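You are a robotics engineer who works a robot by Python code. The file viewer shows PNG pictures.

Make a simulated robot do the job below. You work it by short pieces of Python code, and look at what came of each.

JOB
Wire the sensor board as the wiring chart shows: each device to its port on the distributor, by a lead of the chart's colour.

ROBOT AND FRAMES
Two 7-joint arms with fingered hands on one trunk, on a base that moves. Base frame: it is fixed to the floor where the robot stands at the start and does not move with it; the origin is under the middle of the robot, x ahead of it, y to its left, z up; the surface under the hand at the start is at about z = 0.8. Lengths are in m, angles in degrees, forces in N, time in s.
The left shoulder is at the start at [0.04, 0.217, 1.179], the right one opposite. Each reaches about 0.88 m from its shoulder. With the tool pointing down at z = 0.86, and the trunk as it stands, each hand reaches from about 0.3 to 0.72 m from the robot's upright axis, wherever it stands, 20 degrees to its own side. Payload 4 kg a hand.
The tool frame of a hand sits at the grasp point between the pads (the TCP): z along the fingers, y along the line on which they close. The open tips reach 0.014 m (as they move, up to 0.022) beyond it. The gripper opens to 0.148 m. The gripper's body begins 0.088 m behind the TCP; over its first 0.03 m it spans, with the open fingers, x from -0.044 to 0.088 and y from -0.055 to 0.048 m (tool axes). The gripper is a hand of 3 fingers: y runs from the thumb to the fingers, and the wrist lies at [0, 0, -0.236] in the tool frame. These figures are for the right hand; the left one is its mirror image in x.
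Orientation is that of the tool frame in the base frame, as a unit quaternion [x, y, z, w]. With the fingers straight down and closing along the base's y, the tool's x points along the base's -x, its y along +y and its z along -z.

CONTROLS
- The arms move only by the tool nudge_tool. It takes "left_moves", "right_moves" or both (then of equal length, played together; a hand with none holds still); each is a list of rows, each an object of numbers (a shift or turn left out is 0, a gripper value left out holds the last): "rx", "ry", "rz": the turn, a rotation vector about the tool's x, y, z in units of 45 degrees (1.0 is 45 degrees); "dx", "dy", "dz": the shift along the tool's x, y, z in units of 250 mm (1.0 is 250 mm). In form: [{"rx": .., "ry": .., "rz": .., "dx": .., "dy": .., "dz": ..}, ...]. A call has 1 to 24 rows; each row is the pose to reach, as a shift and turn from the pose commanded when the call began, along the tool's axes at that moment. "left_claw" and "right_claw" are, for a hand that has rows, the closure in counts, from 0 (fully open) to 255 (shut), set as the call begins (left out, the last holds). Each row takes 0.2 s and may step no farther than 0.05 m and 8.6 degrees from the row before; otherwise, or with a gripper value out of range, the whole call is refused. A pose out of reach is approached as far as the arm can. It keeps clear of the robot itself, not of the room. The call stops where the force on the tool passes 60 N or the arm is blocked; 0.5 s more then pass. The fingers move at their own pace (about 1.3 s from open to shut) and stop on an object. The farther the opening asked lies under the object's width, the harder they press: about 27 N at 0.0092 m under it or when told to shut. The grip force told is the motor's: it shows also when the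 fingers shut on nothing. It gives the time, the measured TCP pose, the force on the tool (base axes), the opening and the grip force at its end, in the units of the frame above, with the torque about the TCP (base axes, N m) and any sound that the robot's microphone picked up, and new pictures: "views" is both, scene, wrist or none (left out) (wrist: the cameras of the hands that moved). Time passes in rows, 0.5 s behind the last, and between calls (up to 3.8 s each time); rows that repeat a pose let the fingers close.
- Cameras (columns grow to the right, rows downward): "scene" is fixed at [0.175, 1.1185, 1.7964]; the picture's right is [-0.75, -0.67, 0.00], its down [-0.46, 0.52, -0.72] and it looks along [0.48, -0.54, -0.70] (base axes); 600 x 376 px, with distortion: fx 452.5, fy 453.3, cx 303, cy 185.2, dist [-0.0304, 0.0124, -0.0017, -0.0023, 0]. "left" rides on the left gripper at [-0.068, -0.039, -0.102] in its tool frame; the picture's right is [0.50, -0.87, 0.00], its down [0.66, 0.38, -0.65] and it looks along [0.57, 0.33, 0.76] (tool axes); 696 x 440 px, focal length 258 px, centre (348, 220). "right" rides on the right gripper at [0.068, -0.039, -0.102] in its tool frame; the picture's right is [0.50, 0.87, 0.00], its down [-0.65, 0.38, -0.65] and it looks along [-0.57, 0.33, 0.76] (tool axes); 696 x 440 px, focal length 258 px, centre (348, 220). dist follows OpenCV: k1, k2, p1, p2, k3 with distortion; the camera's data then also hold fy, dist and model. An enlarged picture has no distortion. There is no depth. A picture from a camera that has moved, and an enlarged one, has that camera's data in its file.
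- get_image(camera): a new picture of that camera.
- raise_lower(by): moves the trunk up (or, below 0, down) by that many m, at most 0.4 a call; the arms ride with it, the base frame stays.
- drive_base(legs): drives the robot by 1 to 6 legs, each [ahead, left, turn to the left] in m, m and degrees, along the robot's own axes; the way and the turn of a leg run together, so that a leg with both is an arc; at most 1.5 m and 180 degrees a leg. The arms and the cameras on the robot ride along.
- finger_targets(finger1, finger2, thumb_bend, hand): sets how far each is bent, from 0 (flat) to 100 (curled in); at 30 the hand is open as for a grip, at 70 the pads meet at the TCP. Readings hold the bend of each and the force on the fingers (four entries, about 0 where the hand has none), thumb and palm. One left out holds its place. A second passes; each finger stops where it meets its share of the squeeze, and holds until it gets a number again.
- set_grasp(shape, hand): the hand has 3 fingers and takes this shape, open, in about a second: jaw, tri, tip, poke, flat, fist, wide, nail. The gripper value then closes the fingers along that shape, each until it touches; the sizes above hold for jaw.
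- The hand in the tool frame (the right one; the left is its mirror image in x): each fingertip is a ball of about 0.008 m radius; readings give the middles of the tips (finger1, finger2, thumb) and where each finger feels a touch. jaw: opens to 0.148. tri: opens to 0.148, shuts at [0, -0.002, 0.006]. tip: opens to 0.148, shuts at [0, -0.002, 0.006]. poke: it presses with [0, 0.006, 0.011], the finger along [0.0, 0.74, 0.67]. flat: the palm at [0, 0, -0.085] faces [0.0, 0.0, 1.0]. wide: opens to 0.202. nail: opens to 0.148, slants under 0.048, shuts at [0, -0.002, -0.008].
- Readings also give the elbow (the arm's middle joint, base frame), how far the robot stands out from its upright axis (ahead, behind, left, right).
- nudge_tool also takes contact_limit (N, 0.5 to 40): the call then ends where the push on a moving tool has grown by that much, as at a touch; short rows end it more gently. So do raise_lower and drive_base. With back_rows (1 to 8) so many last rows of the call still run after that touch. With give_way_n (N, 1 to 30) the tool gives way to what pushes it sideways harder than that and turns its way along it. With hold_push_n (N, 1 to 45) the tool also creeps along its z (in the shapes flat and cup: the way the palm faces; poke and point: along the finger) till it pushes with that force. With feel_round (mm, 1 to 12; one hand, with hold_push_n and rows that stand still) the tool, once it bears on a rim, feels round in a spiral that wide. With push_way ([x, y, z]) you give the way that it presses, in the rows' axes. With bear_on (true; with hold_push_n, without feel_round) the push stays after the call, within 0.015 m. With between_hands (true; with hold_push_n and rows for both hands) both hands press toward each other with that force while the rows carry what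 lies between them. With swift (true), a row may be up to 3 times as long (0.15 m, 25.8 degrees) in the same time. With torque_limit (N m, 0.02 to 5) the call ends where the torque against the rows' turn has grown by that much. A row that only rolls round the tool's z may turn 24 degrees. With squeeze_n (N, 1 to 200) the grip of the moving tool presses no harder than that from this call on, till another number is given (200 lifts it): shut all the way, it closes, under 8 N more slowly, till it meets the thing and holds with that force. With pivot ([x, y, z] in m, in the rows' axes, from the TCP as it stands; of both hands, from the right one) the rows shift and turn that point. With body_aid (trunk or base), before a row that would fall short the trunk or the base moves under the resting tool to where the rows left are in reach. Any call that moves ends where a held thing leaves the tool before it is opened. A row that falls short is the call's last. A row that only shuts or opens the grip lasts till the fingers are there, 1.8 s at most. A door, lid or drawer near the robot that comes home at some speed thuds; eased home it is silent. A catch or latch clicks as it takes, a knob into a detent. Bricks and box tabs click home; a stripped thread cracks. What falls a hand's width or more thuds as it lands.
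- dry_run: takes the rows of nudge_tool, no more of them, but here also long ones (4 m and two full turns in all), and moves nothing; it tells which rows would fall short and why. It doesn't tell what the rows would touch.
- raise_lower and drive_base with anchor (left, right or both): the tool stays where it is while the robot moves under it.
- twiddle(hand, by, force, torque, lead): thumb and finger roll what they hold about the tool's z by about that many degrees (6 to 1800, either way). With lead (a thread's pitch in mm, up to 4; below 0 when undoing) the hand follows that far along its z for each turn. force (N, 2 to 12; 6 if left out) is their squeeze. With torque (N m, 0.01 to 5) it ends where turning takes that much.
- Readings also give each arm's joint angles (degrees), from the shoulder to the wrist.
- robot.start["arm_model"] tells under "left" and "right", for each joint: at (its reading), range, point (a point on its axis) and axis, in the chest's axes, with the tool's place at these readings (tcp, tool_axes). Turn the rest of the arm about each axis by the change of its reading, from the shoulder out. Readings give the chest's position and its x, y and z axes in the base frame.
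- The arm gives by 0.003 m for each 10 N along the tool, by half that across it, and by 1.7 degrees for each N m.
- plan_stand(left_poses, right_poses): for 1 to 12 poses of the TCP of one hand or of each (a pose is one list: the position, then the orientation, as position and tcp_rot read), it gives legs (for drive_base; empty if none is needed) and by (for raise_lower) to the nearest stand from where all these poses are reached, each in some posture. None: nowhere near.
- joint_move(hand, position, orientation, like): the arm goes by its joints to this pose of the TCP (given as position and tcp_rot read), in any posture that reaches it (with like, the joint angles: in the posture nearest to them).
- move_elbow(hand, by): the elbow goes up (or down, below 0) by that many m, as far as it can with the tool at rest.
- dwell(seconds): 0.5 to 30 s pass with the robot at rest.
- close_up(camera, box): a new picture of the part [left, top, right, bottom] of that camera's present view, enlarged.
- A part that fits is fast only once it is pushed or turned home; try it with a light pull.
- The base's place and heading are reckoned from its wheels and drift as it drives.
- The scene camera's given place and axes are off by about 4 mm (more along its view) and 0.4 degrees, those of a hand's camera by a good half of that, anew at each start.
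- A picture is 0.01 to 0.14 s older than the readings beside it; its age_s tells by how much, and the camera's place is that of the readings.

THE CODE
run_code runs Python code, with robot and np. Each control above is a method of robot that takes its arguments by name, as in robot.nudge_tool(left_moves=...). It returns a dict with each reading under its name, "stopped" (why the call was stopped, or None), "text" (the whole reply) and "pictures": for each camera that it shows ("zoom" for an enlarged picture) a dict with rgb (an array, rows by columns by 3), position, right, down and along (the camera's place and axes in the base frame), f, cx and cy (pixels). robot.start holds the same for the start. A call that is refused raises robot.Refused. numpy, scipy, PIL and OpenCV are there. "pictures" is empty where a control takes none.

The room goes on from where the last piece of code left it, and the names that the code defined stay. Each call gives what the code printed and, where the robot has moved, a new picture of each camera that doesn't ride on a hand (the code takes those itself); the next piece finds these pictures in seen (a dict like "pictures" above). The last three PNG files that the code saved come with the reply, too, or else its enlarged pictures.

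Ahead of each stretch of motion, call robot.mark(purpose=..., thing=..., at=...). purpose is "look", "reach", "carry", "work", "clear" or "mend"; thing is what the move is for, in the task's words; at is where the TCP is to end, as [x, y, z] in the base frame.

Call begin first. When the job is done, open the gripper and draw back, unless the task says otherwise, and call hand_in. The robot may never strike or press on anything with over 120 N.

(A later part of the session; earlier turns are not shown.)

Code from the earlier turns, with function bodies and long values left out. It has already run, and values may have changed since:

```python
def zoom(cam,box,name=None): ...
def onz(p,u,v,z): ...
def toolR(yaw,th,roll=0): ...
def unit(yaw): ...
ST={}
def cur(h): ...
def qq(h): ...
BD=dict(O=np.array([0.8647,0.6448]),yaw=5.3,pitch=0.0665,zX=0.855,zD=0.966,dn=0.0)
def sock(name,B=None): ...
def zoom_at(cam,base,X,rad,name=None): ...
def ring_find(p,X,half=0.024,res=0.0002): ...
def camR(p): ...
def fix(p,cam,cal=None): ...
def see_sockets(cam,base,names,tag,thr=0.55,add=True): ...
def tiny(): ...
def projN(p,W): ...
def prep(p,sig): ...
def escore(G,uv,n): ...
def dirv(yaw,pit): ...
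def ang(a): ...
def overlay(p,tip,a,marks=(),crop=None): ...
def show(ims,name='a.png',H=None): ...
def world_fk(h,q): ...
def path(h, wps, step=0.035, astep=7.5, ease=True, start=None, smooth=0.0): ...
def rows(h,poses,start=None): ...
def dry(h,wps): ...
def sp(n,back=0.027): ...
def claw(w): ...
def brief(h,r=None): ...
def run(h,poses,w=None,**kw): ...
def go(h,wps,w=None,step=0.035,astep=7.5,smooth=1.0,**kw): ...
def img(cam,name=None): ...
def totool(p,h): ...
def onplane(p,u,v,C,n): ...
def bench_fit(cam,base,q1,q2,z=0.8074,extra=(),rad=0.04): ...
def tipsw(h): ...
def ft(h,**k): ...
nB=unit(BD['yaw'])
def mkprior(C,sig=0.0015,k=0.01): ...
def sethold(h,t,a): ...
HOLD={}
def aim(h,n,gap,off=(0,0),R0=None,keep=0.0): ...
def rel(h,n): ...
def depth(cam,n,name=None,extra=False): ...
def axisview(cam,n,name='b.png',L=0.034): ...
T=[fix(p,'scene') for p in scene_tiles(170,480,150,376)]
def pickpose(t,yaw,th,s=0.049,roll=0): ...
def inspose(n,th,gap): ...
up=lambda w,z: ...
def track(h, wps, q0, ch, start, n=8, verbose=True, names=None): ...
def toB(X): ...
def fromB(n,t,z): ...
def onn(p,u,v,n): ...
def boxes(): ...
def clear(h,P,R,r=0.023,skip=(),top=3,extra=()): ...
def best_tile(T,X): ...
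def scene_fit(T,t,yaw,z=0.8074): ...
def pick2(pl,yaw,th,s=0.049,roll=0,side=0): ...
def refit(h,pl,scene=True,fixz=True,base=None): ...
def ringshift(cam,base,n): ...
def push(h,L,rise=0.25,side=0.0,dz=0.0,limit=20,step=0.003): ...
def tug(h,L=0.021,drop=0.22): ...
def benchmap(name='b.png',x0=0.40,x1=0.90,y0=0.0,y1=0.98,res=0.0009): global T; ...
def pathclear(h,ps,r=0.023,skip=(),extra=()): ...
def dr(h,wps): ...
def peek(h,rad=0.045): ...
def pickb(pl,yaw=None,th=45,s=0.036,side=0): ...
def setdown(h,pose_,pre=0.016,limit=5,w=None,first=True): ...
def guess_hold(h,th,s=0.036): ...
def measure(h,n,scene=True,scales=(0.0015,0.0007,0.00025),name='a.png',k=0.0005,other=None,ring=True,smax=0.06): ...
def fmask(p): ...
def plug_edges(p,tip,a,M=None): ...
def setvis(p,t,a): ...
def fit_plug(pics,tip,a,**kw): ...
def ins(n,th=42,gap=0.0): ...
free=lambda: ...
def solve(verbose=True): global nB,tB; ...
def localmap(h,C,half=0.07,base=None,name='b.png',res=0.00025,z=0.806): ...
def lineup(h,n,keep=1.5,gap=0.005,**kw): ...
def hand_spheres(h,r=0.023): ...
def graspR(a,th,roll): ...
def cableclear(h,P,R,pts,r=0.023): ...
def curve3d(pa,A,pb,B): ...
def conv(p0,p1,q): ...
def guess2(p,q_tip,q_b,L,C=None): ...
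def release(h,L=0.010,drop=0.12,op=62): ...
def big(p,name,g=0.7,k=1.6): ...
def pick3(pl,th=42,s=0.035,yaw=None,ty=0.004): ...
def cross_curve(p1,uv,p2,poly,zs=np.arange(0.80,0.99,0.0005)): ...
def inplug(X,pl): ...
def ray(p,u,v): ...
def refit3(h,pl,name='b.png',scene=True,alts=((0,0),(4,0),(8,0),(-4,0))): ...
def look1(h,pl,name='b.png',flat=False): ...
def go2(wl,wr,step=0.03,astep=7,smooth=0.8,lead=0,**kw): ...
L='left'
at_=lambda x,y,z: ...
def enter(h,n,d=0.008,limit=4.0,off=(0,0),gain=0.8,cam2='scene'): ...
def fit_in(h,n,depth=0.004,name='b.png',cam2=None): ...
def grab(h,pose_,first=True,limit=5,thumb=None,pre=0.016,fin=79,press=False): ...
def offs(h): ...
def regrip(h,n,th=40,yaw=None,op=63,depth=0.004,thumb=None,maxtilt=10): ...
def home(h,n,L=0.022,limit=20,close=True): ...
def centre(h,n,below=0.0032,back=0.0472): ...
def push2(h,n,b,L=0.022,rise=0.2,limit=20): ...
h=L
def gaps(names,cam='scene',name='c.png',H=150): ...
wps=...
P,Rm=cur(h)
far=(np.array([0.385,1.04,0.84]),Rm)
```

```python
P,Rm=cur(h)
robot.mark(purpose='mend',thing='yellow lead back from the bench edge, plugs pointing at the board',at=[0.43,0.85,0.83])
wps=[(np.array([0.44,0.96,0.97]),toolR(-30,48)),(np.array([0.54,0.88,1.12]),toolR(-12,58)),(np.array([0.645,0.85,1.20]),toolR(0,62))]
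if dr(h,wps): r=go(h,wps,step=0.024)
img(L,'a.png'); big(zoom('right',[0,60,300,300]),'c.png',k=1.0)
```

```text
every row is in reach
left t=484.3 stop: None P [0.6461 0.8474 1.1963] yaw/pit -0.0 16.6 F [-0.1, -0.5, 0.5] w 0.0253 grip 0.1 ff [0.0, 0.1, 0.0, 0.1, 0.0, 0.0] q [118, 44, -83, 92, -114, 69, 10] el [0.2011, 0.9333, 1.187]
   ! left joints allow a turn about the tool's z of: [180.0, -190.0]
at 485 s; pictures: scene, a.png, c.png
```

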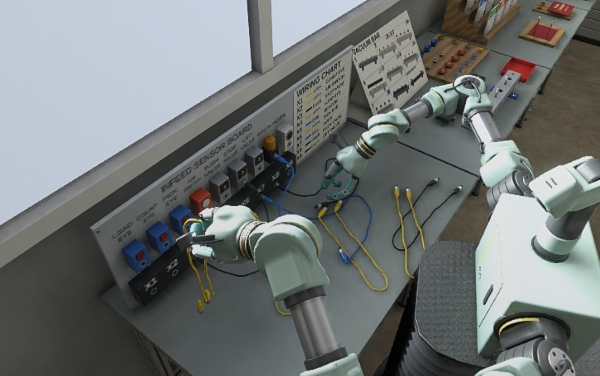

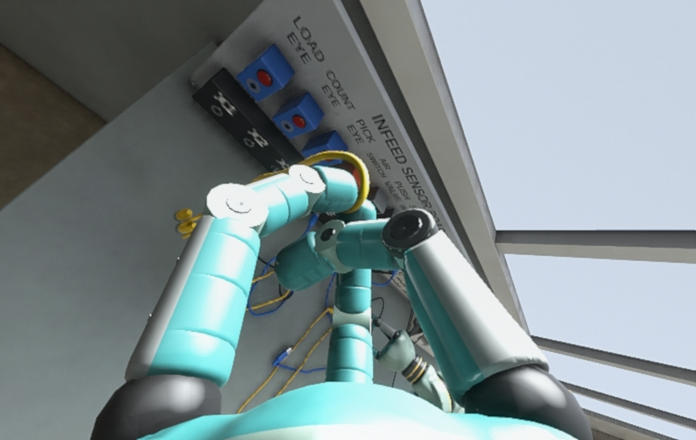

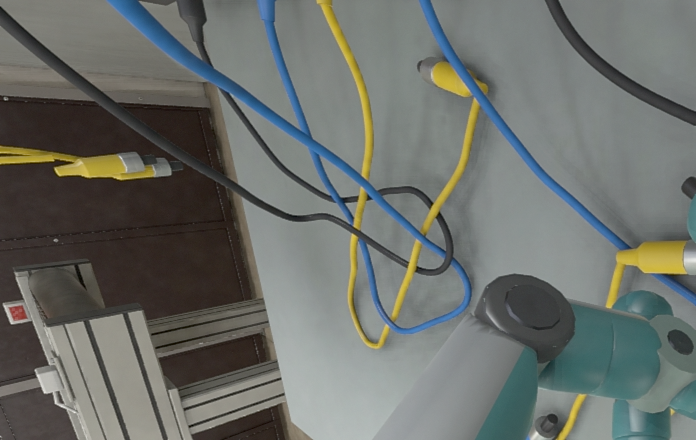

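```python
pa=fix(zoom('right',[0,60,300,300]),'right'); pb=fix(zoom('scene',[170,270,260,330]),'scene')
def yel(p):
    a=np.asarray(p['rgb']).astype(float); return (a[...,0]>90)&(a[...,0]>2.2*a[...,2])
big(pa,'a.png',k=1.0); big(pb,'b.png',k=1.0)
```

```text
at 490 s; pictures: a.png, b.png
```

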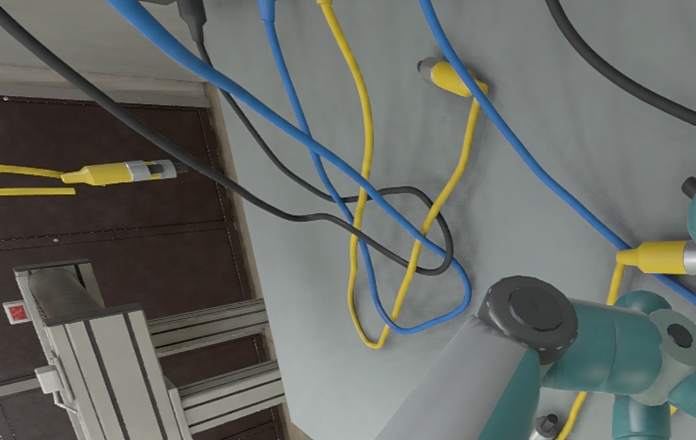

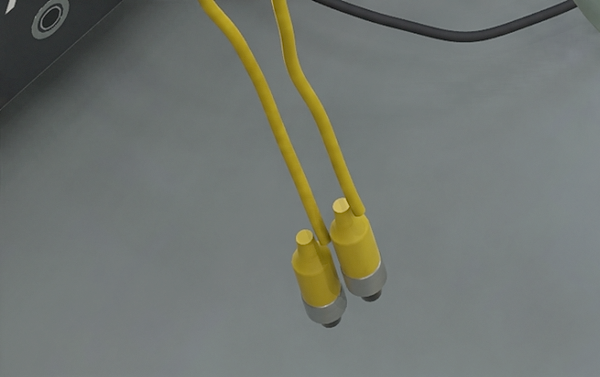

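```python
def tri2(p,uv,q,uv2):
    o1=np.array(p['position']);o2=np.array(q['position']);d1=ray(p,*uv);d2=ray(q,*uv2)
    s,t=np.linalg.lstsq(np.c_[d1,-d2],o2-o1,rcond=None)[0]; A=o1+s*d1; B_=o2+t*d2; return (A+B_)/2,np.linalg.norm(A-B_)
n4,e4=tri2(pa,(188,168),pb,(333,322)); n3,e3=tri2(pa,(162,170),pb,(372,297)); print(n4,e4,n3,e3)
P,Rm=cur(h); drop=n4[2]-0.802; print(drop)
x0=P[0]+0.05; z0=P[2]-drop
wps=[(np.array([x0,0.85,z0+0.012]),toolR(0,62)),(np.array([x0-0.06,0.85,z0-0.035]),toolR(0,60)),(np.array([x0-0.15,0.85,z0-0.10]),toolR(0,56)),(np.array([x0-0.235,0.85,z0-0.20]),toolR(0,50)),(np.array([0.425,0.85,0.83]),toolR(0,42))]
print([w[0] for w in wps]); dr(h,wps); print(len(path(h,wps,0.024,7,smooth=1.0)))
```

```text
[0.6789 0.8475 0.8549] 0.04233410487681029 [0.674  0.8365 0.8712] 0.053782031183764185
0.05292473419152721
[array([0.6961, 0.85  , 1.1554]), array([0.6361, 0.85  , 1.1084]), array([0.5461, 0.85  , 1.0434]), array([0.4611, 0.85  , 0.9434]), array([0.425, 0.85 , 0.83 ])]
every row is in reach
22
at 494 s; pictures: scene
```

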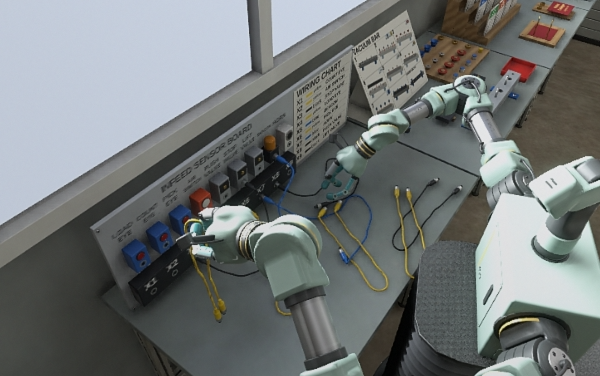

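```python
wps[0]=(np.array([0.685,0.85,1.148]),toolR(0,62))
r=go(h,wps,step=0.024,astep=7)
img(L,'a.png'); benchmap('b.png',0.36,0.92,0.45,1.0,res=0.0008)
```

```text
left t=503.2 stop: None P [0.4282 0.8506 0.8325] yaw/pit 0.1 -2.7 F [-0.4, -0.5, -0.7] w 0.0242 grip 0.1 ff [0.0, 0.0, 0.0, 0.0, 0.0, 0.0] q [87, 77, -98, 137, -143, 58, 30] el [0.0173, 0.9766, 1.0469]
   ! left joints allow a turn about the tool's z of: [220.0, -150.0]
at 503 s; pictures: scene, a.png, b.png
```

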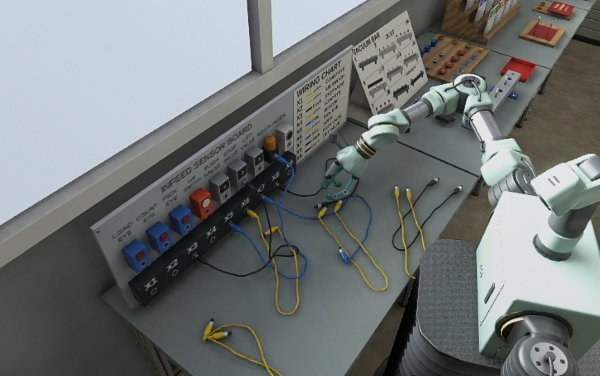

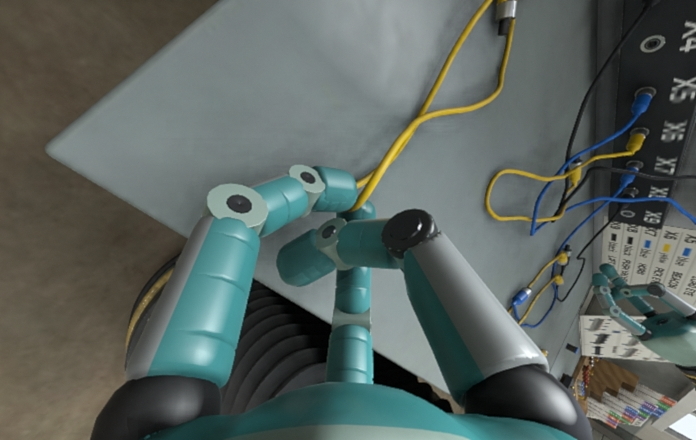

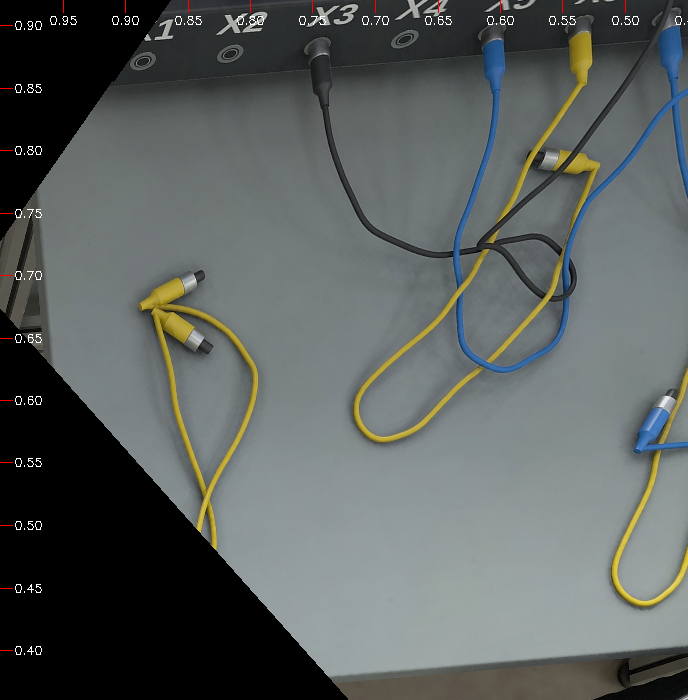

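```python
P,Rm=cur(h)
w=(np.array([0.395,0.795,0.828]),toolR(0,38))
if dr(h,[w]): r=go(h,[w],step=0.012)
benchmap('b.png',0.36,0.92,0.45,1.0,res=0.0008); img(L,'a.png')
```

```text
left hand would fall short: row 1 (row 1: joint 4 at its end (1 is at the shoulder); short by 0.027 m and 2.0 degrees; the last pose is in reach with the trunk moved by 0.1 m; with body_aid the robot looks for a place from which the rows are in reach)
at 503 s; pictures: scene, b.png, a.png
```

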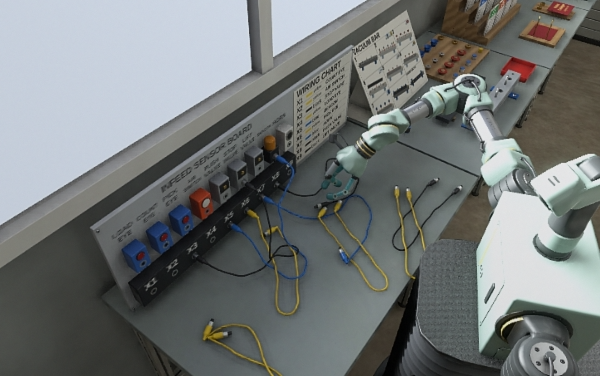

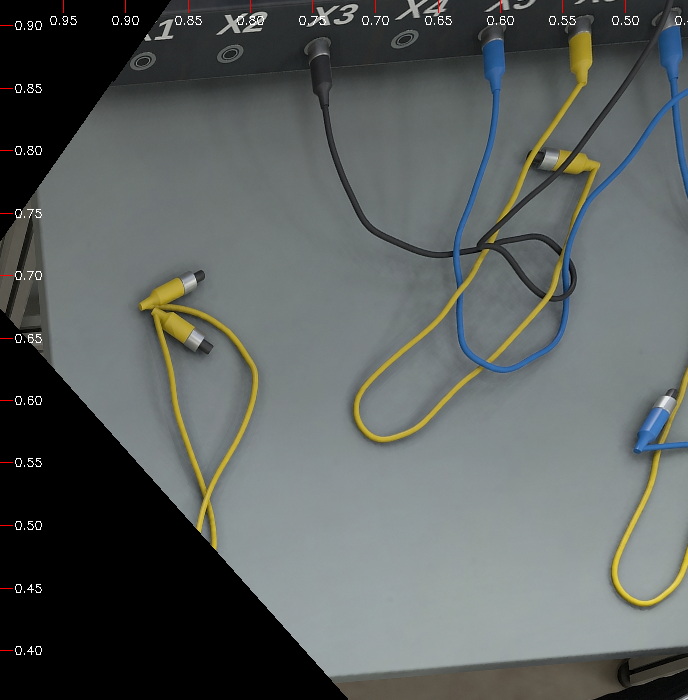

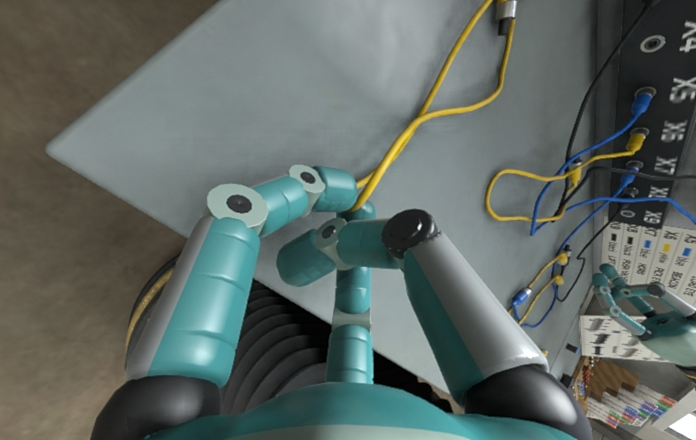

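```python
w=(np.array([0.392,0.805,0.826]),toolR(-10,22))
if dr(h,[w]): r=go(h,[w],step=0.012,astep=5)
benchmap('b.png',0.36,0.92,0.45,1.0,res=0.0008); img(L,'a.png')
```

```text
every row is in reach
left t=505.1 stop: None P [0.3919 0.804  0.8262] yaw/pit -10.0 -22.8 F [0.9, -0.8, -0.3] w 0.025 grip 0.0 ff [0.1, 0.1, 0.0, 0.0, 0.1, 0.0] q [96, 69, -100, 138, -127, 79, 12] el [0.0734, 0.9782, 1.067]
   ! left joints allow a turn about the tool's z of: [200.0, -170.0]
at 505 s; pictures: scene, b.png, a.png
```

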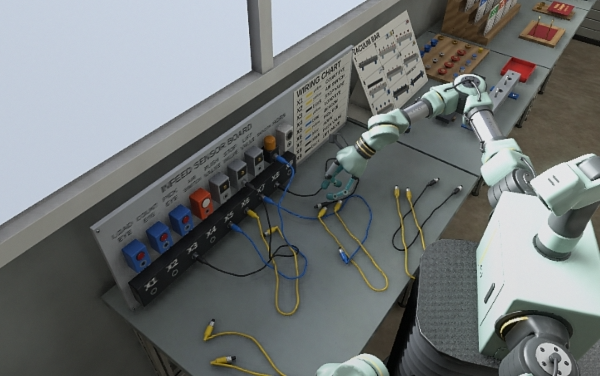

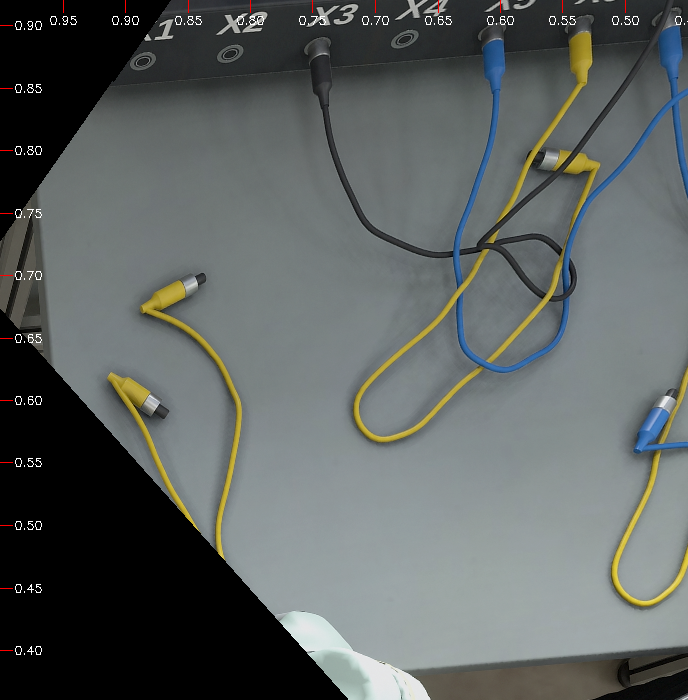

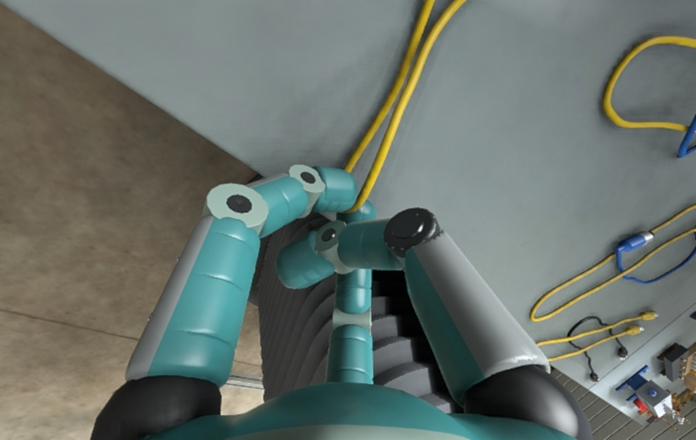

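```python
robot.mark(purpose='clear',thing='cord of the freed yellow lead',at=[0.42,0.82,0.88])
ft(L,finger1=62,finger2=62)
P,Rm=cur(h); P4=(np.array([0.700,0.836,0.8074]),unit(-60)); g=pickb(P4,-42,42,s=0.034)
robot.mark(purpose='reach',thing='yellow plug for port X4',at=g[0].tolist())
wps=[(P+[0.005,0.003,0.05],Rm),(np.array([0.58,0.86,0.90]),toolR(-32,36)),up(g,0.045)]
if dr(h,wps+[g]): r=go(h,wps,step=0.03)
benchmap('b.png',0.36,0.92,0.45,1.0,res=0.0008); pl=img(L,'a.png')
```

```text
left t=506.3 P [0.3916 0.8044 0.8261] F [-0.2, -0.3, -0.6] ff [0.0, 0.0, 0.0, 0.1, 0.0, 0.0] grip 0.1 tips [[-0.0199, 0.0108, 0.0061], [0.0189, 0.0102, 0.0053], [-0.0005, 0.0252, -0.0281]] [62.0, 62.0, 95.0] z [0.8164 0.8174 0.8426] []
every row is in reach
left t=509.4 stop: None P [0.6819 0.8654 0.8618] yaw/pit -41.8 -3.1 F [0.6, -0.3, 0.0] w 0.0266 grip 0.1 ff [0.0, 0.0, 0.1, 0.1, 0.0, 0.0] q [86, 34, -85, 57, -82, 74, -75] el [0.2877, 0.9181, 1.0409]
   ! left joints allow a turn about the tool's z of: [90.0, -250.0]
at 509 s; pictures: scene, b.png, a.png
```

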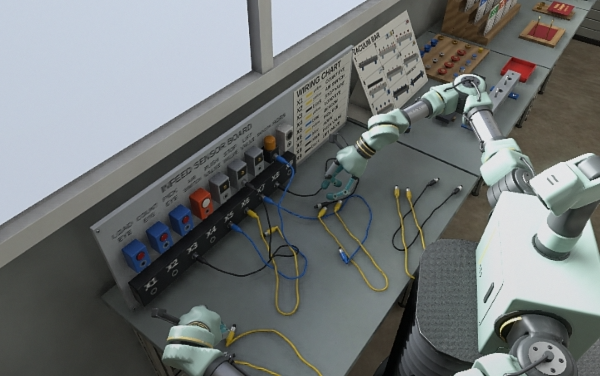

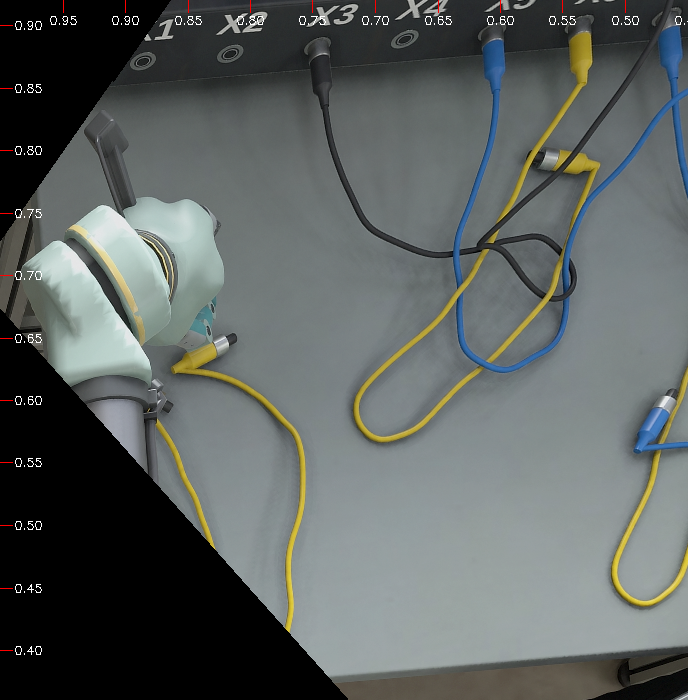

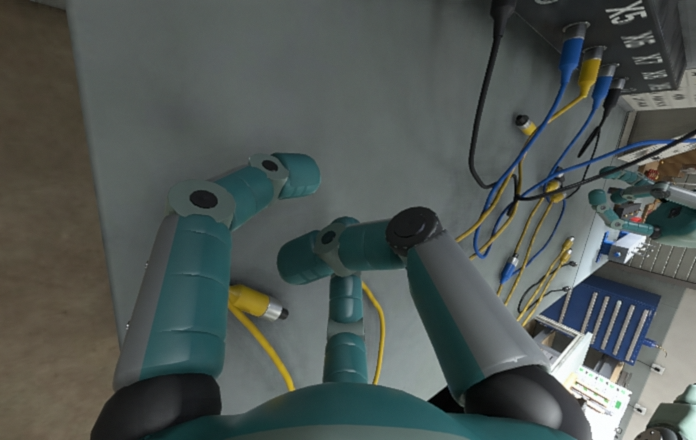

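```python
P4,im=scene_fit(T,(0.650,0.812),-60)
g=pickb(P4,ang(P4[1])[0]+26,42,s=0.031)
robot.mark(purpose='reach',thing='yellow plug for port X4',at=g[0].tolist())
r=go(h,[up(g,0.028),up(g,0.015)],step=0.016,smooth=0.5)
P4n,ims=refit(L,P4,scene=False); show([im]+ims,'b.png',H=330)
```

```text
[0.6489 0.8134 0.8074] -61.4 0.5
left t=511.2 stop: None P [0.6372 0.8382 0.8323] yaw/pit -35.5 -3.0 F [0.0, 1.1, -0.3] w 0.0267 grip 0.0 ff [0.0, 0.0, 0.0, 0.1, 0.0, 0.1] q [84, 44, -88, 82, -88, 58, -49] el [0.2295, 0.951, 1.0283]
   ! left joints allow a turn about the tool's z of: [120.0, -220.0]
plug [0.6468 0.8143 0.8074] yaw -61.8 score 0.58 moved [-2.1  0.9  0. ]
at 511 s; pictures: scene, b.png
```

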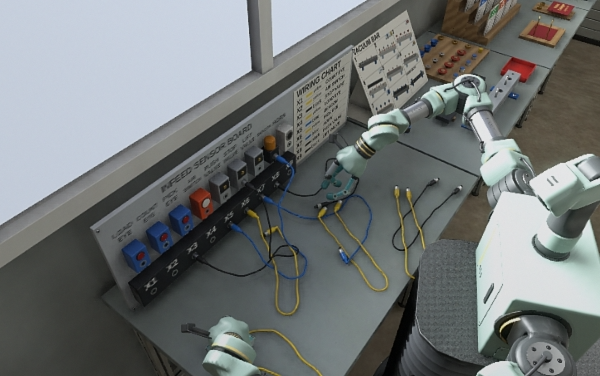

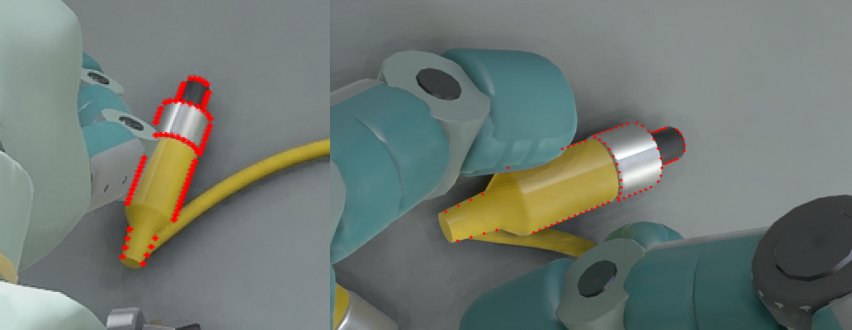

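```python
def seat(h,limit=8,dz=0.008):
    z=tipsw(h)[:2,2].mean()
    if z>0.8102:
        P,Rm=cur(h); r=go(h,[(P+[0,0,-min(dz,z-0.8062)],Rm)],step=0.003,contact_limit=limit); print('   ',ST[h+'_fingertips'][:2],tipsw(h)[:2,2])
g=pickb(P4n,ang(P4n[1])[0]+26,42,s=0.031); g=(g[0]+unit(ang(P4n[1])[0]+90)*0.001,g[1])
ok=grab(L,g,first=False); print(ok)
if ok: seat(L)
peek(L)
```

```text
left t=513.3 stop: stopped in row 6 (left hand): the force on the tool changed by as much as was asked; the commanded pose now lies on the row's line, as far along as the tool got P [0.6364 0.841  0.8212] yaw/pit -36.0 -2.8 F [0.9, 0.1, 3.0] w 0.0266 grip 0.7 ff [1.6, 0.0, 0.1, 0.1, 0.0, 0.1] q [83, 44, -88, 82, -87, 58, -51] el [0.2267, 0.9508, 1.0208]
   ! left_touch: [[-0.0162, 0.0156, 0.0154], -, -]
   ! left joints allow a turn about the tool's z of: [120.0, -220.0]
   ! stopped in row 6 (left hand): the force on the tool changed by as much as was asked; the commanded pose now lies on the row's line, as far along as the tool got
   err [1.8 0.  3. ] [[-0.0186, 0.0117, 0.0063], [0.019, 0.0094, 0.0054], [-0.0005, 0.0252, -0.0281]] [0.8086 0.8109 0.8251]
left t=514.7 P [0.6355 0.8403 0.8207] F [0.7, -1.1, 1.9] ff [5.2, 5.2, 0.0, 0.0, 0.0, 0.0] grip 5.4 tips [[-0.0181, 0.007, 0.0094], [0.0049, 0.0056, 0.0056], [-0.0005, 0.0252, -0.0281]] [63.0, 71.0, 95.0] z [0.8091 0.8128 0.8247] ['left_touch: [[-0.0135, 0.0077, 0.0097], [0.0006, 0.008, 0.01], -]']
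UNEVEN
False
at 515 s; pictures: scene, a.png
```

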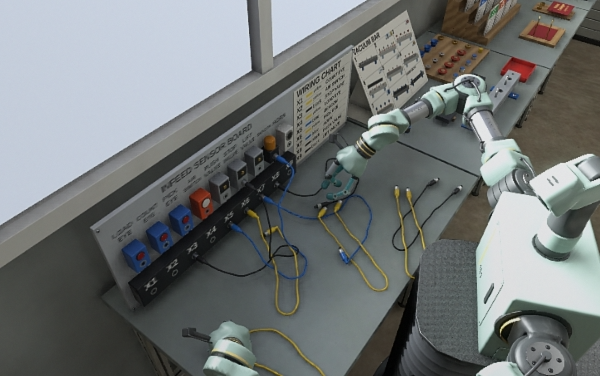

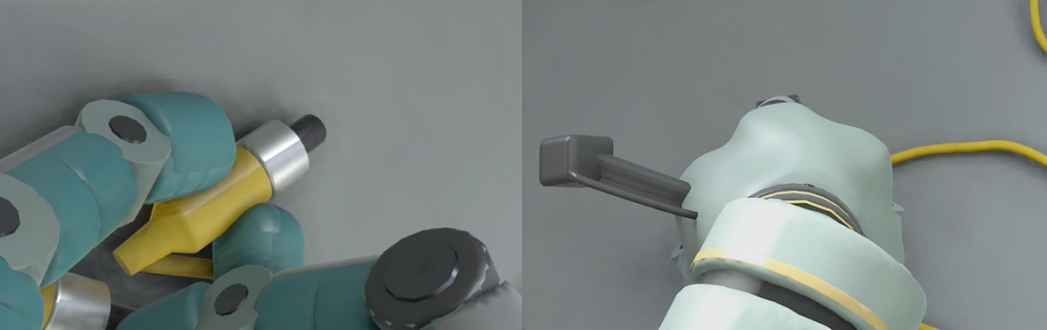

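```python
ft(L,finger1=79,finger2=79)
P,Rm=cur(L); print(tipsw(L)[:2,2])
seat(L)
P4h,ims=refit(L,(P4n[0]+[0.008,0.006,0],unit(-50)),scene=False); sethold(L,*P4h); offs(L); print(HOLD[L]); show(ims,'b.png',H=330)
```

```text
left t=515.5 P [0.6353 0.8402 0.8201] F [0.3, -0.2, 0.9] ff [7.6, 8.1, 0.0, 0.0, 0.1, 0.0] grip 7.8 tips [[-0.0147, 0.0036, 0.0072], [0.0079, 0.0006, 0.0043], [-0.0005, 0.0252, -0.0281]] [66.0, 71.0, 99.0] z [0.8123 0.8165 0.8242] ['left_touch: [[-0.0113, 0.0039, 0.0066], [0.0025, 0.0019, 0.0086], -]']
[0.8123 0.8165]
left t=516.8 stop: None P [0.6346 0.8407 0.8147] yaw/pit -36.0 -3.0 F [-1.5, -0.2, 5.6] w 0.0289 grip 10.3 ff [9.9, 9.5, 0.0, 0.0, 0.0, 0.0] q [82, 44, -88, 81, -87, 57, -51] el [0.2244, 0.9527, 1.0177]
   ! left_touch: [[-0.0124, 0.003, 0.0089], [0.0036, 0.0013, 0.0067], -]
   ! left joints allow a turn about the tool's z of: [120.0, -260.0]
    [[-0.0153, 0.0015, 0.0056], [0.0074, -0.0003, 0.0035]] [0.8096 0.8123]
plug [0.6623 0.8238 0.8074] yaw -37.4 score 0.55 moved [7.5 3.5 0. ]
   s 29.8 tips above axis 3.5
(array([-0.0026, -0.0191,  0.0271]), array([ 0.0236, -0.7425,  0.6695]))
at 517 s; pictures: scene, b.png
```

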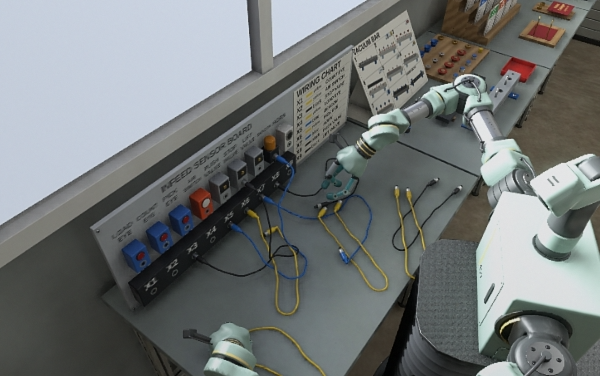

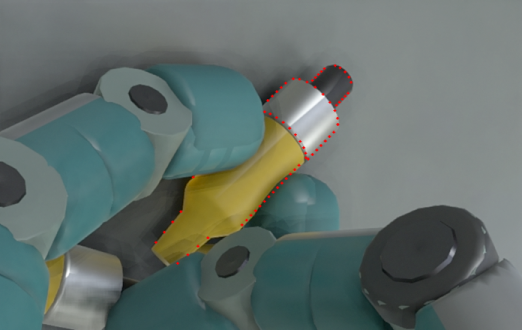

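```python
P,Rm=cur(L); r=go(L,[(P+[0,0,-0.0045],Rm)],step=0.003,contact_limit=7); print(ST['left_fingertips'][:2],tipsw(L)[:2,2])
P4h,ims=refit(L,P4h,scene=False); sethold(L,*P4h); offs(L); show(ims,'b.png',H=300)
```

```text
left t=517.8 stop: None P [0.6335 0.8419 0.8129] yaw/pit -36.0 -2.8 F [-4.5, 1.5, 10.1] w 0.0276 grip 12.1 ff [12.7, 12.3, 0.0, 0.0, 0.0, 0.1] q [82, 44, -88, 81, -87, 57, -51] el [0.2257, 0.9513, 1.0175]
   ! left_touch: [[-0.0111, 0.0018, 0.0088], [0.0041, -0.0021, 0.0053], -]
   ! left joints allow a turn about the tool's z of: [120.0, -260.0]
[[-0.0154, 0.0001, 0.0042], [0.0064, -0.0018, 0.0017]] [0.8098 0.8128]
plug [0.6621 0.8237 0.8074] yaw -36.8 score 0.55 moved [-0.2 -0.1  0. ]
   s 31.2 tips above axis 3.9
at 518 s; pictures: scene, b.png
```

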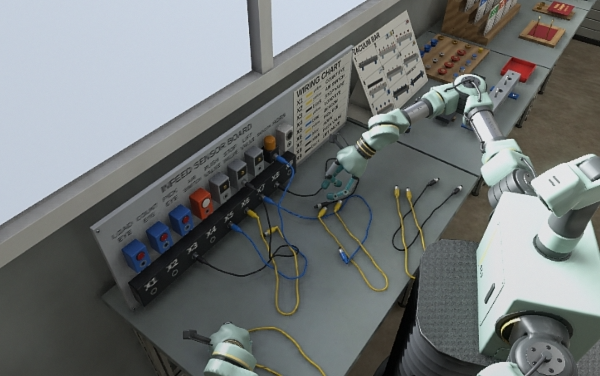

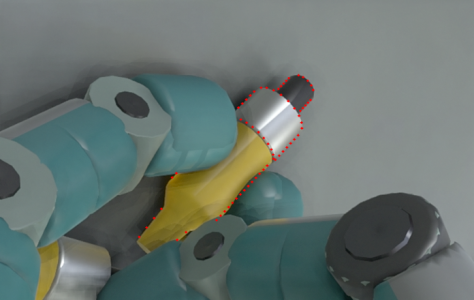

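```python
P,Rm=cur(L); a0=unit(-30)
robot.mark(purpose='carry',thing='yellow plug to port X4',at=(sock('X4')-nB*0.045).tolist())
r=go(L,[(P+[0,0,0.011]+a0*0.004,Rm),(P+[0,0,0.012]+a0*0.065,toolR(-25,42))],step=0.012,smooth=0.3)
print(ST['left_fingertips'][:2],tipsw(L)[:2,2])
P,Rm=cur(L); bl=fix(img(L,'a.png'),L); t0=P+Rm@HOLD[L][0]; a_=Rm@HOLD[L][1]
pics=[fix(zoom_at(L,bl,t0-0.025*a_,0.035),L),fix(zoom_at('right',fix(img('right'),'right'),t0-0.025*a_,0.04),'right')]
t,a,s=fit_plug(pics[:1],t0,a_,flat=False,scales=(0.0015,0.0007,0.0003)); print(t,ang(a),s); sethold(L,t,a); offs(L); show([overlay(p,t,a) for p in pics],'b.png',H=300)
```

```text
left t=520.1 stop: None P [0.6928 0.807  0.8187] yaw/pit -25.1 -3.7 F [0.5, 0.0, 0.2] w 0.0312 grip 6.9 ff [6.8, 7.5, 0.1, 0.1, 0.1, 0.0] q [85, 36, -91, 80, -99, 51, -25] el [0.2765, 0.926, 1.0261]
   ! left_touch: [[-0.012, 0.0039, 0.0073], [0.0011, 0.0027, 0.0073], -]
   ! left joints allow a turn about the tool's z of: [140.0, -200.0]
[[-0.0163, 0.003, 0.0067], [0.0058, 0.0021, 0.002]] [0.8116 0.8158]
[0.7286 0.7775 0.7914] (np.float64(-4.245517260088518), np.float64(30.28744148976389)) 0.3224946238166161
   s 19.1 tips above axis 31.9
at 520 s; pictures: scene, a.png, b.png
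```

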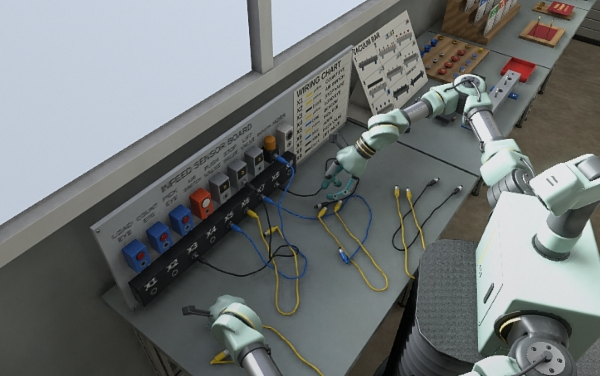

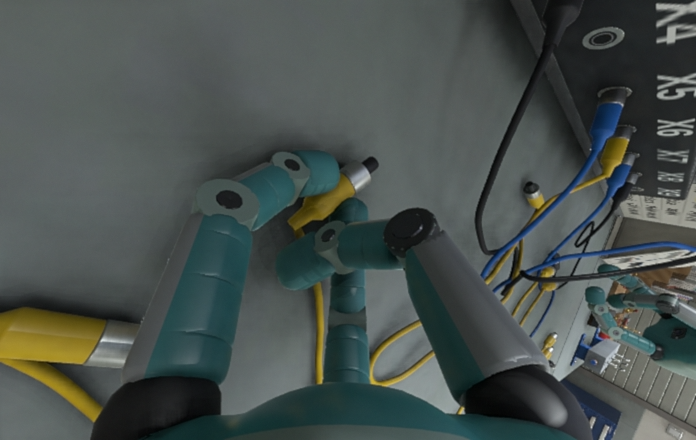

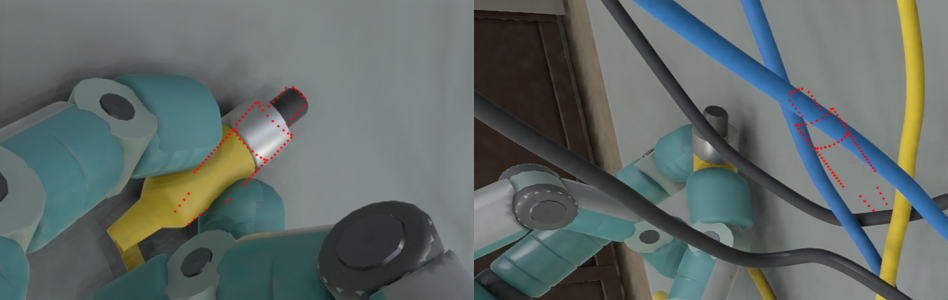

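```python
robot.mark(purpose='mend',thing='lopsided pinch on the yellow plug',at=cur(L)[0].tolist())
ft(L,finger1=62,finger2=62)
pl=img(L); bl=fix(pl,L); im=zoom(L,[270,110,440,250])['rgb']; show([np.asarray(im).astype(np.uint8)],'a.png',H=300)
P4n,ims=refit(L,(np.array([0.7225,0.792,0.8074]),unit(-38)),scene=False,base=pl); show(ims,'b.png',H=300)
for X in tipsw(L): print(inplug(X,P4n))
```

```text
left t=521.4 P [0.6924 0.809  0.8216] F [0.2, 0.0, 3.4] ff [2.6, 0.4, 0.1, 0.0, 0.0, 0.0] grip 1.3 tips [[-0.0158, 0.0105, 0.0055], [0.02, 0.0111, 0.0057], [0.0001, 0.0242, -0.0287]] [64.0, 62.0, 95.0] z [0.8105 0.81   0.827 ] ['left_touch: [[-0.0124, 0.0137, 0.0149], [0.0166, 0.0134, 0.0158], -]']
plug [0.7153 0.7922 0.8074] yaw -37.6 score 0.39 moved [-7.2  0.2  0. ]
[35.9 13.9 10.5]
[ 28.5 -21.2  10. ]
[64.6 -8.7 27. ]
at 521 s; pictures: scene, a.png, b.png
```

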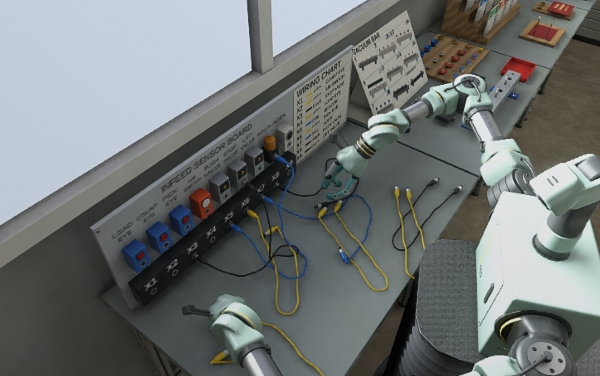

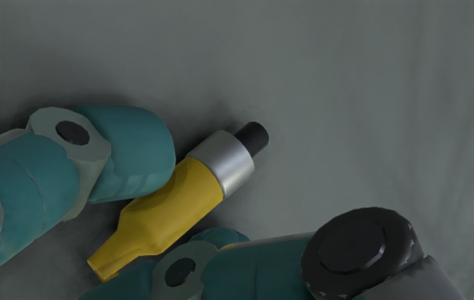

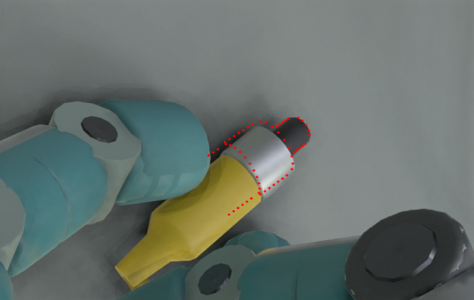

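```python
pq=fix(zoom_at(L,bl,np.array([0.7225,0.792,0.8074])-0.025*unit(-38),0.035),L); k=440/300
n_=onz(pq,302*k,123*k,0.8074); b_=onz(pq,122*k,276*k,0.8074); a=(n_-b_)/np.linalg.norm(n_-b_)
t,a,s=fit_plug([pq],n_,a,scales=(0.001,0.0005)); print(t,ang(a),s); P4n=(t,a)
for X in tipsw(L): print(inplug(X,P4n))
g=pickb(P4n,-25,42,s=0.0345); print(g[0]-cur(L)[0])
r=run(L,[up(g,0.009)]); print(ST['left_fingertips'])
ok=grab(L,g,first=False); print(ok)
if ok: seat(L)
P4h,ims=refit(L,P4n,scene=False); sethold(L,*P4h); offs(L); show(ims,'b.png',H=300)
```

```text
[0.7152 0.7925 0.8074] (np.float64(-31.772566989765956), np.float64(0.0)) 0.6125314169143566
[34.  17.2 10.5]
[ 30.3 -18.4  10. ]
[65.  -2.3 27. ]
[-0.0048  0.0008 -0.0034]
left t=522.3 stop: stopped in row 1 (left hand): the held thing left the tool; the commanded pose is now the measured one P [0.6901 0.8088 0.8217] yaw/pit -24.8 -3.2 F [-0.2, -0.3, 0.1] w 0.027 grip 0.1 ff [0.0, 0.1, 0.0, 0.0, 0.1, 0.1] q [85, 37, -91, 82, -100, 51, -23] el [0.2703, 0.9289, 1.0261]
   ! left joints allow a turn about the tool's z of: [140.0, -200.0]
   ! stopped in row 1 (left hand): the held thing left the tool; the commanded pose is now the measured one
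[[-0.0216, 0.0119, 0.0062], [0.0191, 0.0109, 0.005], [-0.0004, 0.0242, -0.0284]]
left t=523.7 stop: stopped in row 2 (left hand): the force on the tool changed by as much as was asked; the commanded pose now lies on the row's line, as far along as the tool got P [0.6893 0.8089 0.8228] yaw/pit -25.3 -2.8 F [0.9, -0.2, 7.1] w 0.0246 grip 3.8 ff [3.9, 3.6, 0.0, 0.0, 0.0, 0.0] q [84, 37, -91, 81, -99, 51, -25] el [0.2705, 0.9295, 1.0271]
   ! left_touch: [[-0.014, 0.0181, 0.0149], [0.0157, 0.0166, 0.0165], -]
   ! left joints allow a turn about the tool's z of: [140.0, -200.0]
   ! stopped in row 2 (left hand): the force on the tool changed by as much as was asked; the commanded pose now lies on the row's line, as far along as the tool got
   err [ 1.7 -0.9  4.6] [[-0.0183, 0.0144, 0.0059], [0.0193, 0.0135, 0.0071], [-0.0004, 0.0242, -0.0284]] [0.8088 0.8085 0.8276]
left t=525.1 P [0.6883 0.809  0.8198] F [-0.6, -0.2, 2.3] ff [1.0, 1.1, 0.0, 0.0, 0.0, 0.0] grip 1.2 tips [[-0.0173, 0.0024, 0.0114], [0.0183, 0.0003, 0.0116], [-0.0004, 0.0242, -0.0284]] [63.0, 63.0, 95.0] z [0.8097 0.8109 0.8248] ['left_touch: [[-0.0171, 0.0056, 0.0201], [0.0168, 0.0052, 0.0207], -]']
left t=527.4 P [0.688  0.8088 0.8193] F [-0.6, -0.3, 1.7] ff [3.9, 4.0, 0.1, 0.0, 0.0, 0.0] grip 3.7 tips [[-0.0136, 0.0029, 0.0101], [0.0142, 0.0028, 0.0103], [-0.0004, 0.0242, -0.0284]] [66.0, 65.0, 94.0] z [0.8099 0.8097 0.8243] ['left_touch: [[-0.0073, 0.0034, 0.0108], [0.0096, 0.0049, 0.0123], -]']
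False
plug [0.7168 0.7939 0.8074] yaw -27.4 score 0.57 moved [1.6 1.4 0. ]
   s 27.8 tips above axis 2.4
at 527 s; pictures: scene, b.png
```

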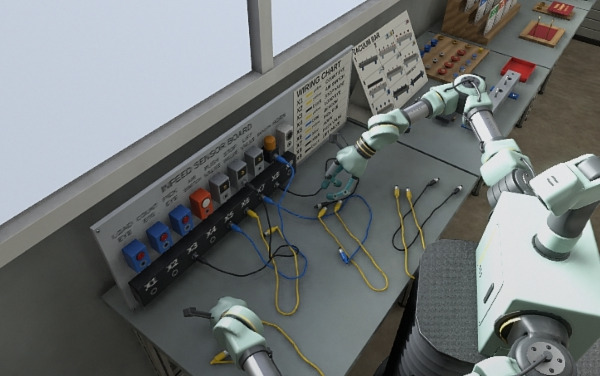

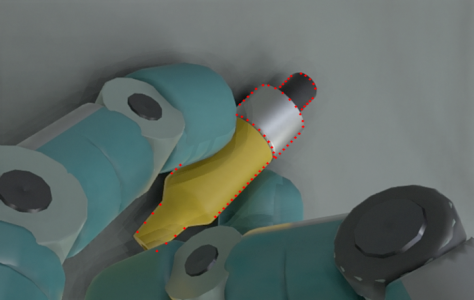

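```python
ft(L,finger1=83,finger2=83); seat(L)
P4h,ims=refit(L,P4h,scene=False); sethold(L,*P4h); offs(L); print(HOLD[L])
```

```text
left t=528.7 P [0.6879 0.8089 0.8189] F [-0.9, -0.6, -0.3] ff [4.8, 4.8, 0.0, 0.0, 0.1, 0.0] grip 4.7 tips [[-0.0129, 0.0034, 0.0091], [0.0125, 0.0034, 0.0082], [-0.0004, 0.0242, -0.0284]] [66.0, 66.0, 94.0] z [0.8099 0.8105 0.8239] ['left_touch: [[-0.0066, 0.0054, 0.0104], [0.0081, 0.0036, 0.01], -]']
plug [0.7159 0.7951 0.8074] yaw -27.1 score 0.58 moved [-0.9  1.2  0. ]
   s 28.0 tips above axis 2.8
(array([ 0.0006, -0.0156,  0.0294]), array([ 0.0333, -0.7447,  0.6666]))
at 529 s; pictures: scene, 1483_zoom.png
```

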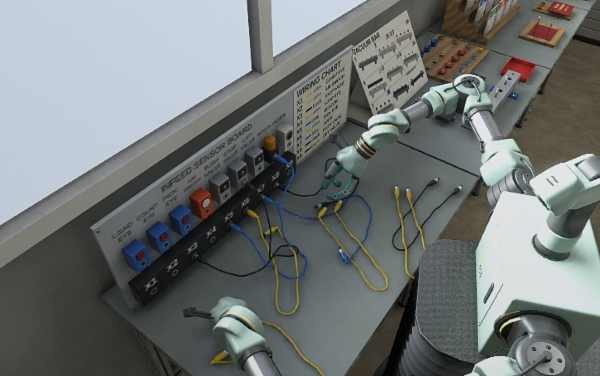

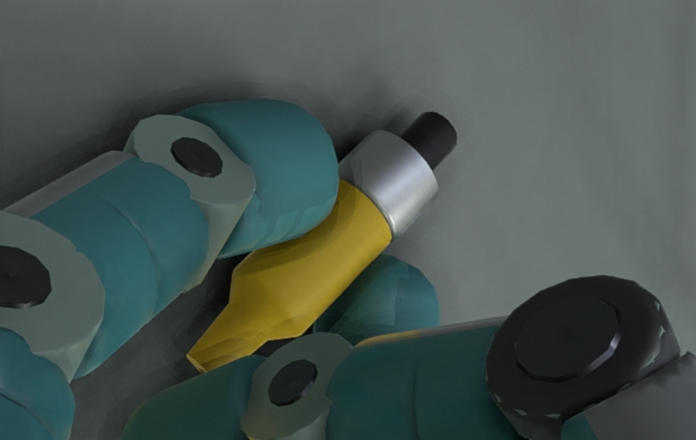

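```python
ft(L,finger1=86,finger2=86)
P,Rm=cur(L); r=go(L,[(P+[0,0,-0.004],Rm)],step=0.003,contact_limit=6); print(ST['left_fingertips'][:2],tipsw(L)[:2,2])
P4h,ims=refit(L,P4h,scene=False); sethold(L,*P4h); offs(L)
P,Rm=cur(h); fin=aim(h,'X4',0.013,R0=toolR(BD['yaw'],38))
robot.mark(purpose='carry',thing='yellow plug to port X4',at=fin[0].tolist())
wps=[(P+unit(-27)*0.015+[0,0,0.025],Rm),(np.array([0.745,0.735,0.868]),toolR(-25,44)),(np.array([0.792,0.675,0.878]),toolR(-15,44)),fin]
ps=path(h,wps,0.016,7,smooth=0.7); print(len(ps),pathclear(h,ps,r=0.013),np.round([toB(p+R_@HOLD[h][0])[0] for p,R_ in ps],3))
```

```text
left t=530.1 P [0.688  0.8089 0.8188] F [-0.1, -0.3, 0.3] ff [6.5, 6.7, 0.1, 0.0, 0.1, 0.1] grip 6.4 tips [[-0.0134, 0.0036, 0.0083], [0.0136, 0.0023, 0.0081], [-0.0004, 0.0242, -0.0284]] [66.0, 67.0, 95.0] z [0.8102 0.8112 0.8238] ['left_touch: [[-0.0082, 0.0044, 0.0086], [0.0078, 0.0034, 0.0085], -]']
left t=530.9 stop: None P [0.6873 0.8091 0.8173] yaw/pit -25.3 -3.1 F [0.5, 1.1, 1.7] w 0.029 grip 7.4 ff [7.2, 7.0, 0.1, 0.0, 0.1, 0.0] q [84, 37, -91, 81, -100, 50, -25] el [0.2687, 0.9281, 1.021]
   ! left_touch: [[-0.0085, 0.0028, 0.0086], [0.0085, 0.0028, 0.009], -]
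   ! left joints allow a turn about the tool's z of: [140.0, -200.0]
[[-0.0132, 0.0015, 0.0086], [0.0136, 0.0023, 0.0081]] [0.81   0.8097]
plug [0.7146 0.795  0.8074] yaw -26.9 score 0.57 moved [-1.2 -0.1  0. ]
   s 26.6 tips above axis 2.4
17 [('th0-bench', 17), ('f21-bench', 18), ('f20-plugX5', 24), ('f21-plugX5', 28)] [-0.121 -0.115 -0.108 -0.101 -0.094 -0.087 -0.08  -0.073 -0.065 -0.056 -0.048 -0.039 -0.031 -0.025 -0.02  -0.015 -0.013]
at 531 s; pictures: scene, 1488_zoom.png
```

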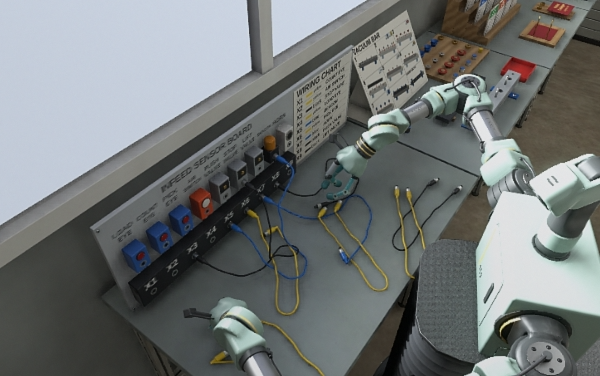

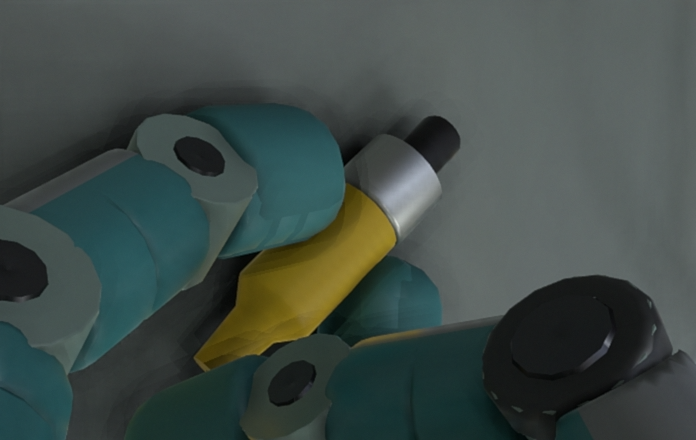

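```python
wps=[(P+unit(-27)*0.015+[0,0,0.025],Rm),(np.array([0.745,0.74,0.868]),toolR(-22,44)),(np.array([0.792,0.69,0.876]),toolR(-8,42)),fin]
r=go(h,wps,step=0.016,astep=7,smooth=0.7)
measure(h,'X4',scene=False,other='right',name='a.png'); offs(L)
show([axisview(h,'X4',None),axisview('right','X4',None),axisview('scene','X4',None)],'b.png',H=180)
```

```text
left t=534.4 stop: None P [0.806  0.6996 0.8686] yaw/pit 6.9 -3.2 F [0.2, 0.0, -0.9] w 0.0288 grip 6.6 ff [6.5, 6.4, 0.1, 0.1, 0.0, 0.1] q [93, 9, -98, 69, -133, 63, 35] el [0.3953, 0.8065, 1.0725]
   ! left_touch: [[-0.0077, 0.0036, 0.0084], [0.0084, 0.0031, 0.0095], -]
   ! left joints allow a turn about the tool's z of: [220.0, -160.0]
cam shift [-0.8  0.7 -1. ] was [-11.3   0.8  -1.5   0.4  -0.1] now (n,t,z,yaw,pitch) [-10.6   1.2   1.    1.4   3.7] score 0.69 s 28.0 pinch off [-0.   0.2  0.1] th 38
   s 27.9 tips above axis 1.5
at 534 s; pictures: scene, a.png, b.png
```

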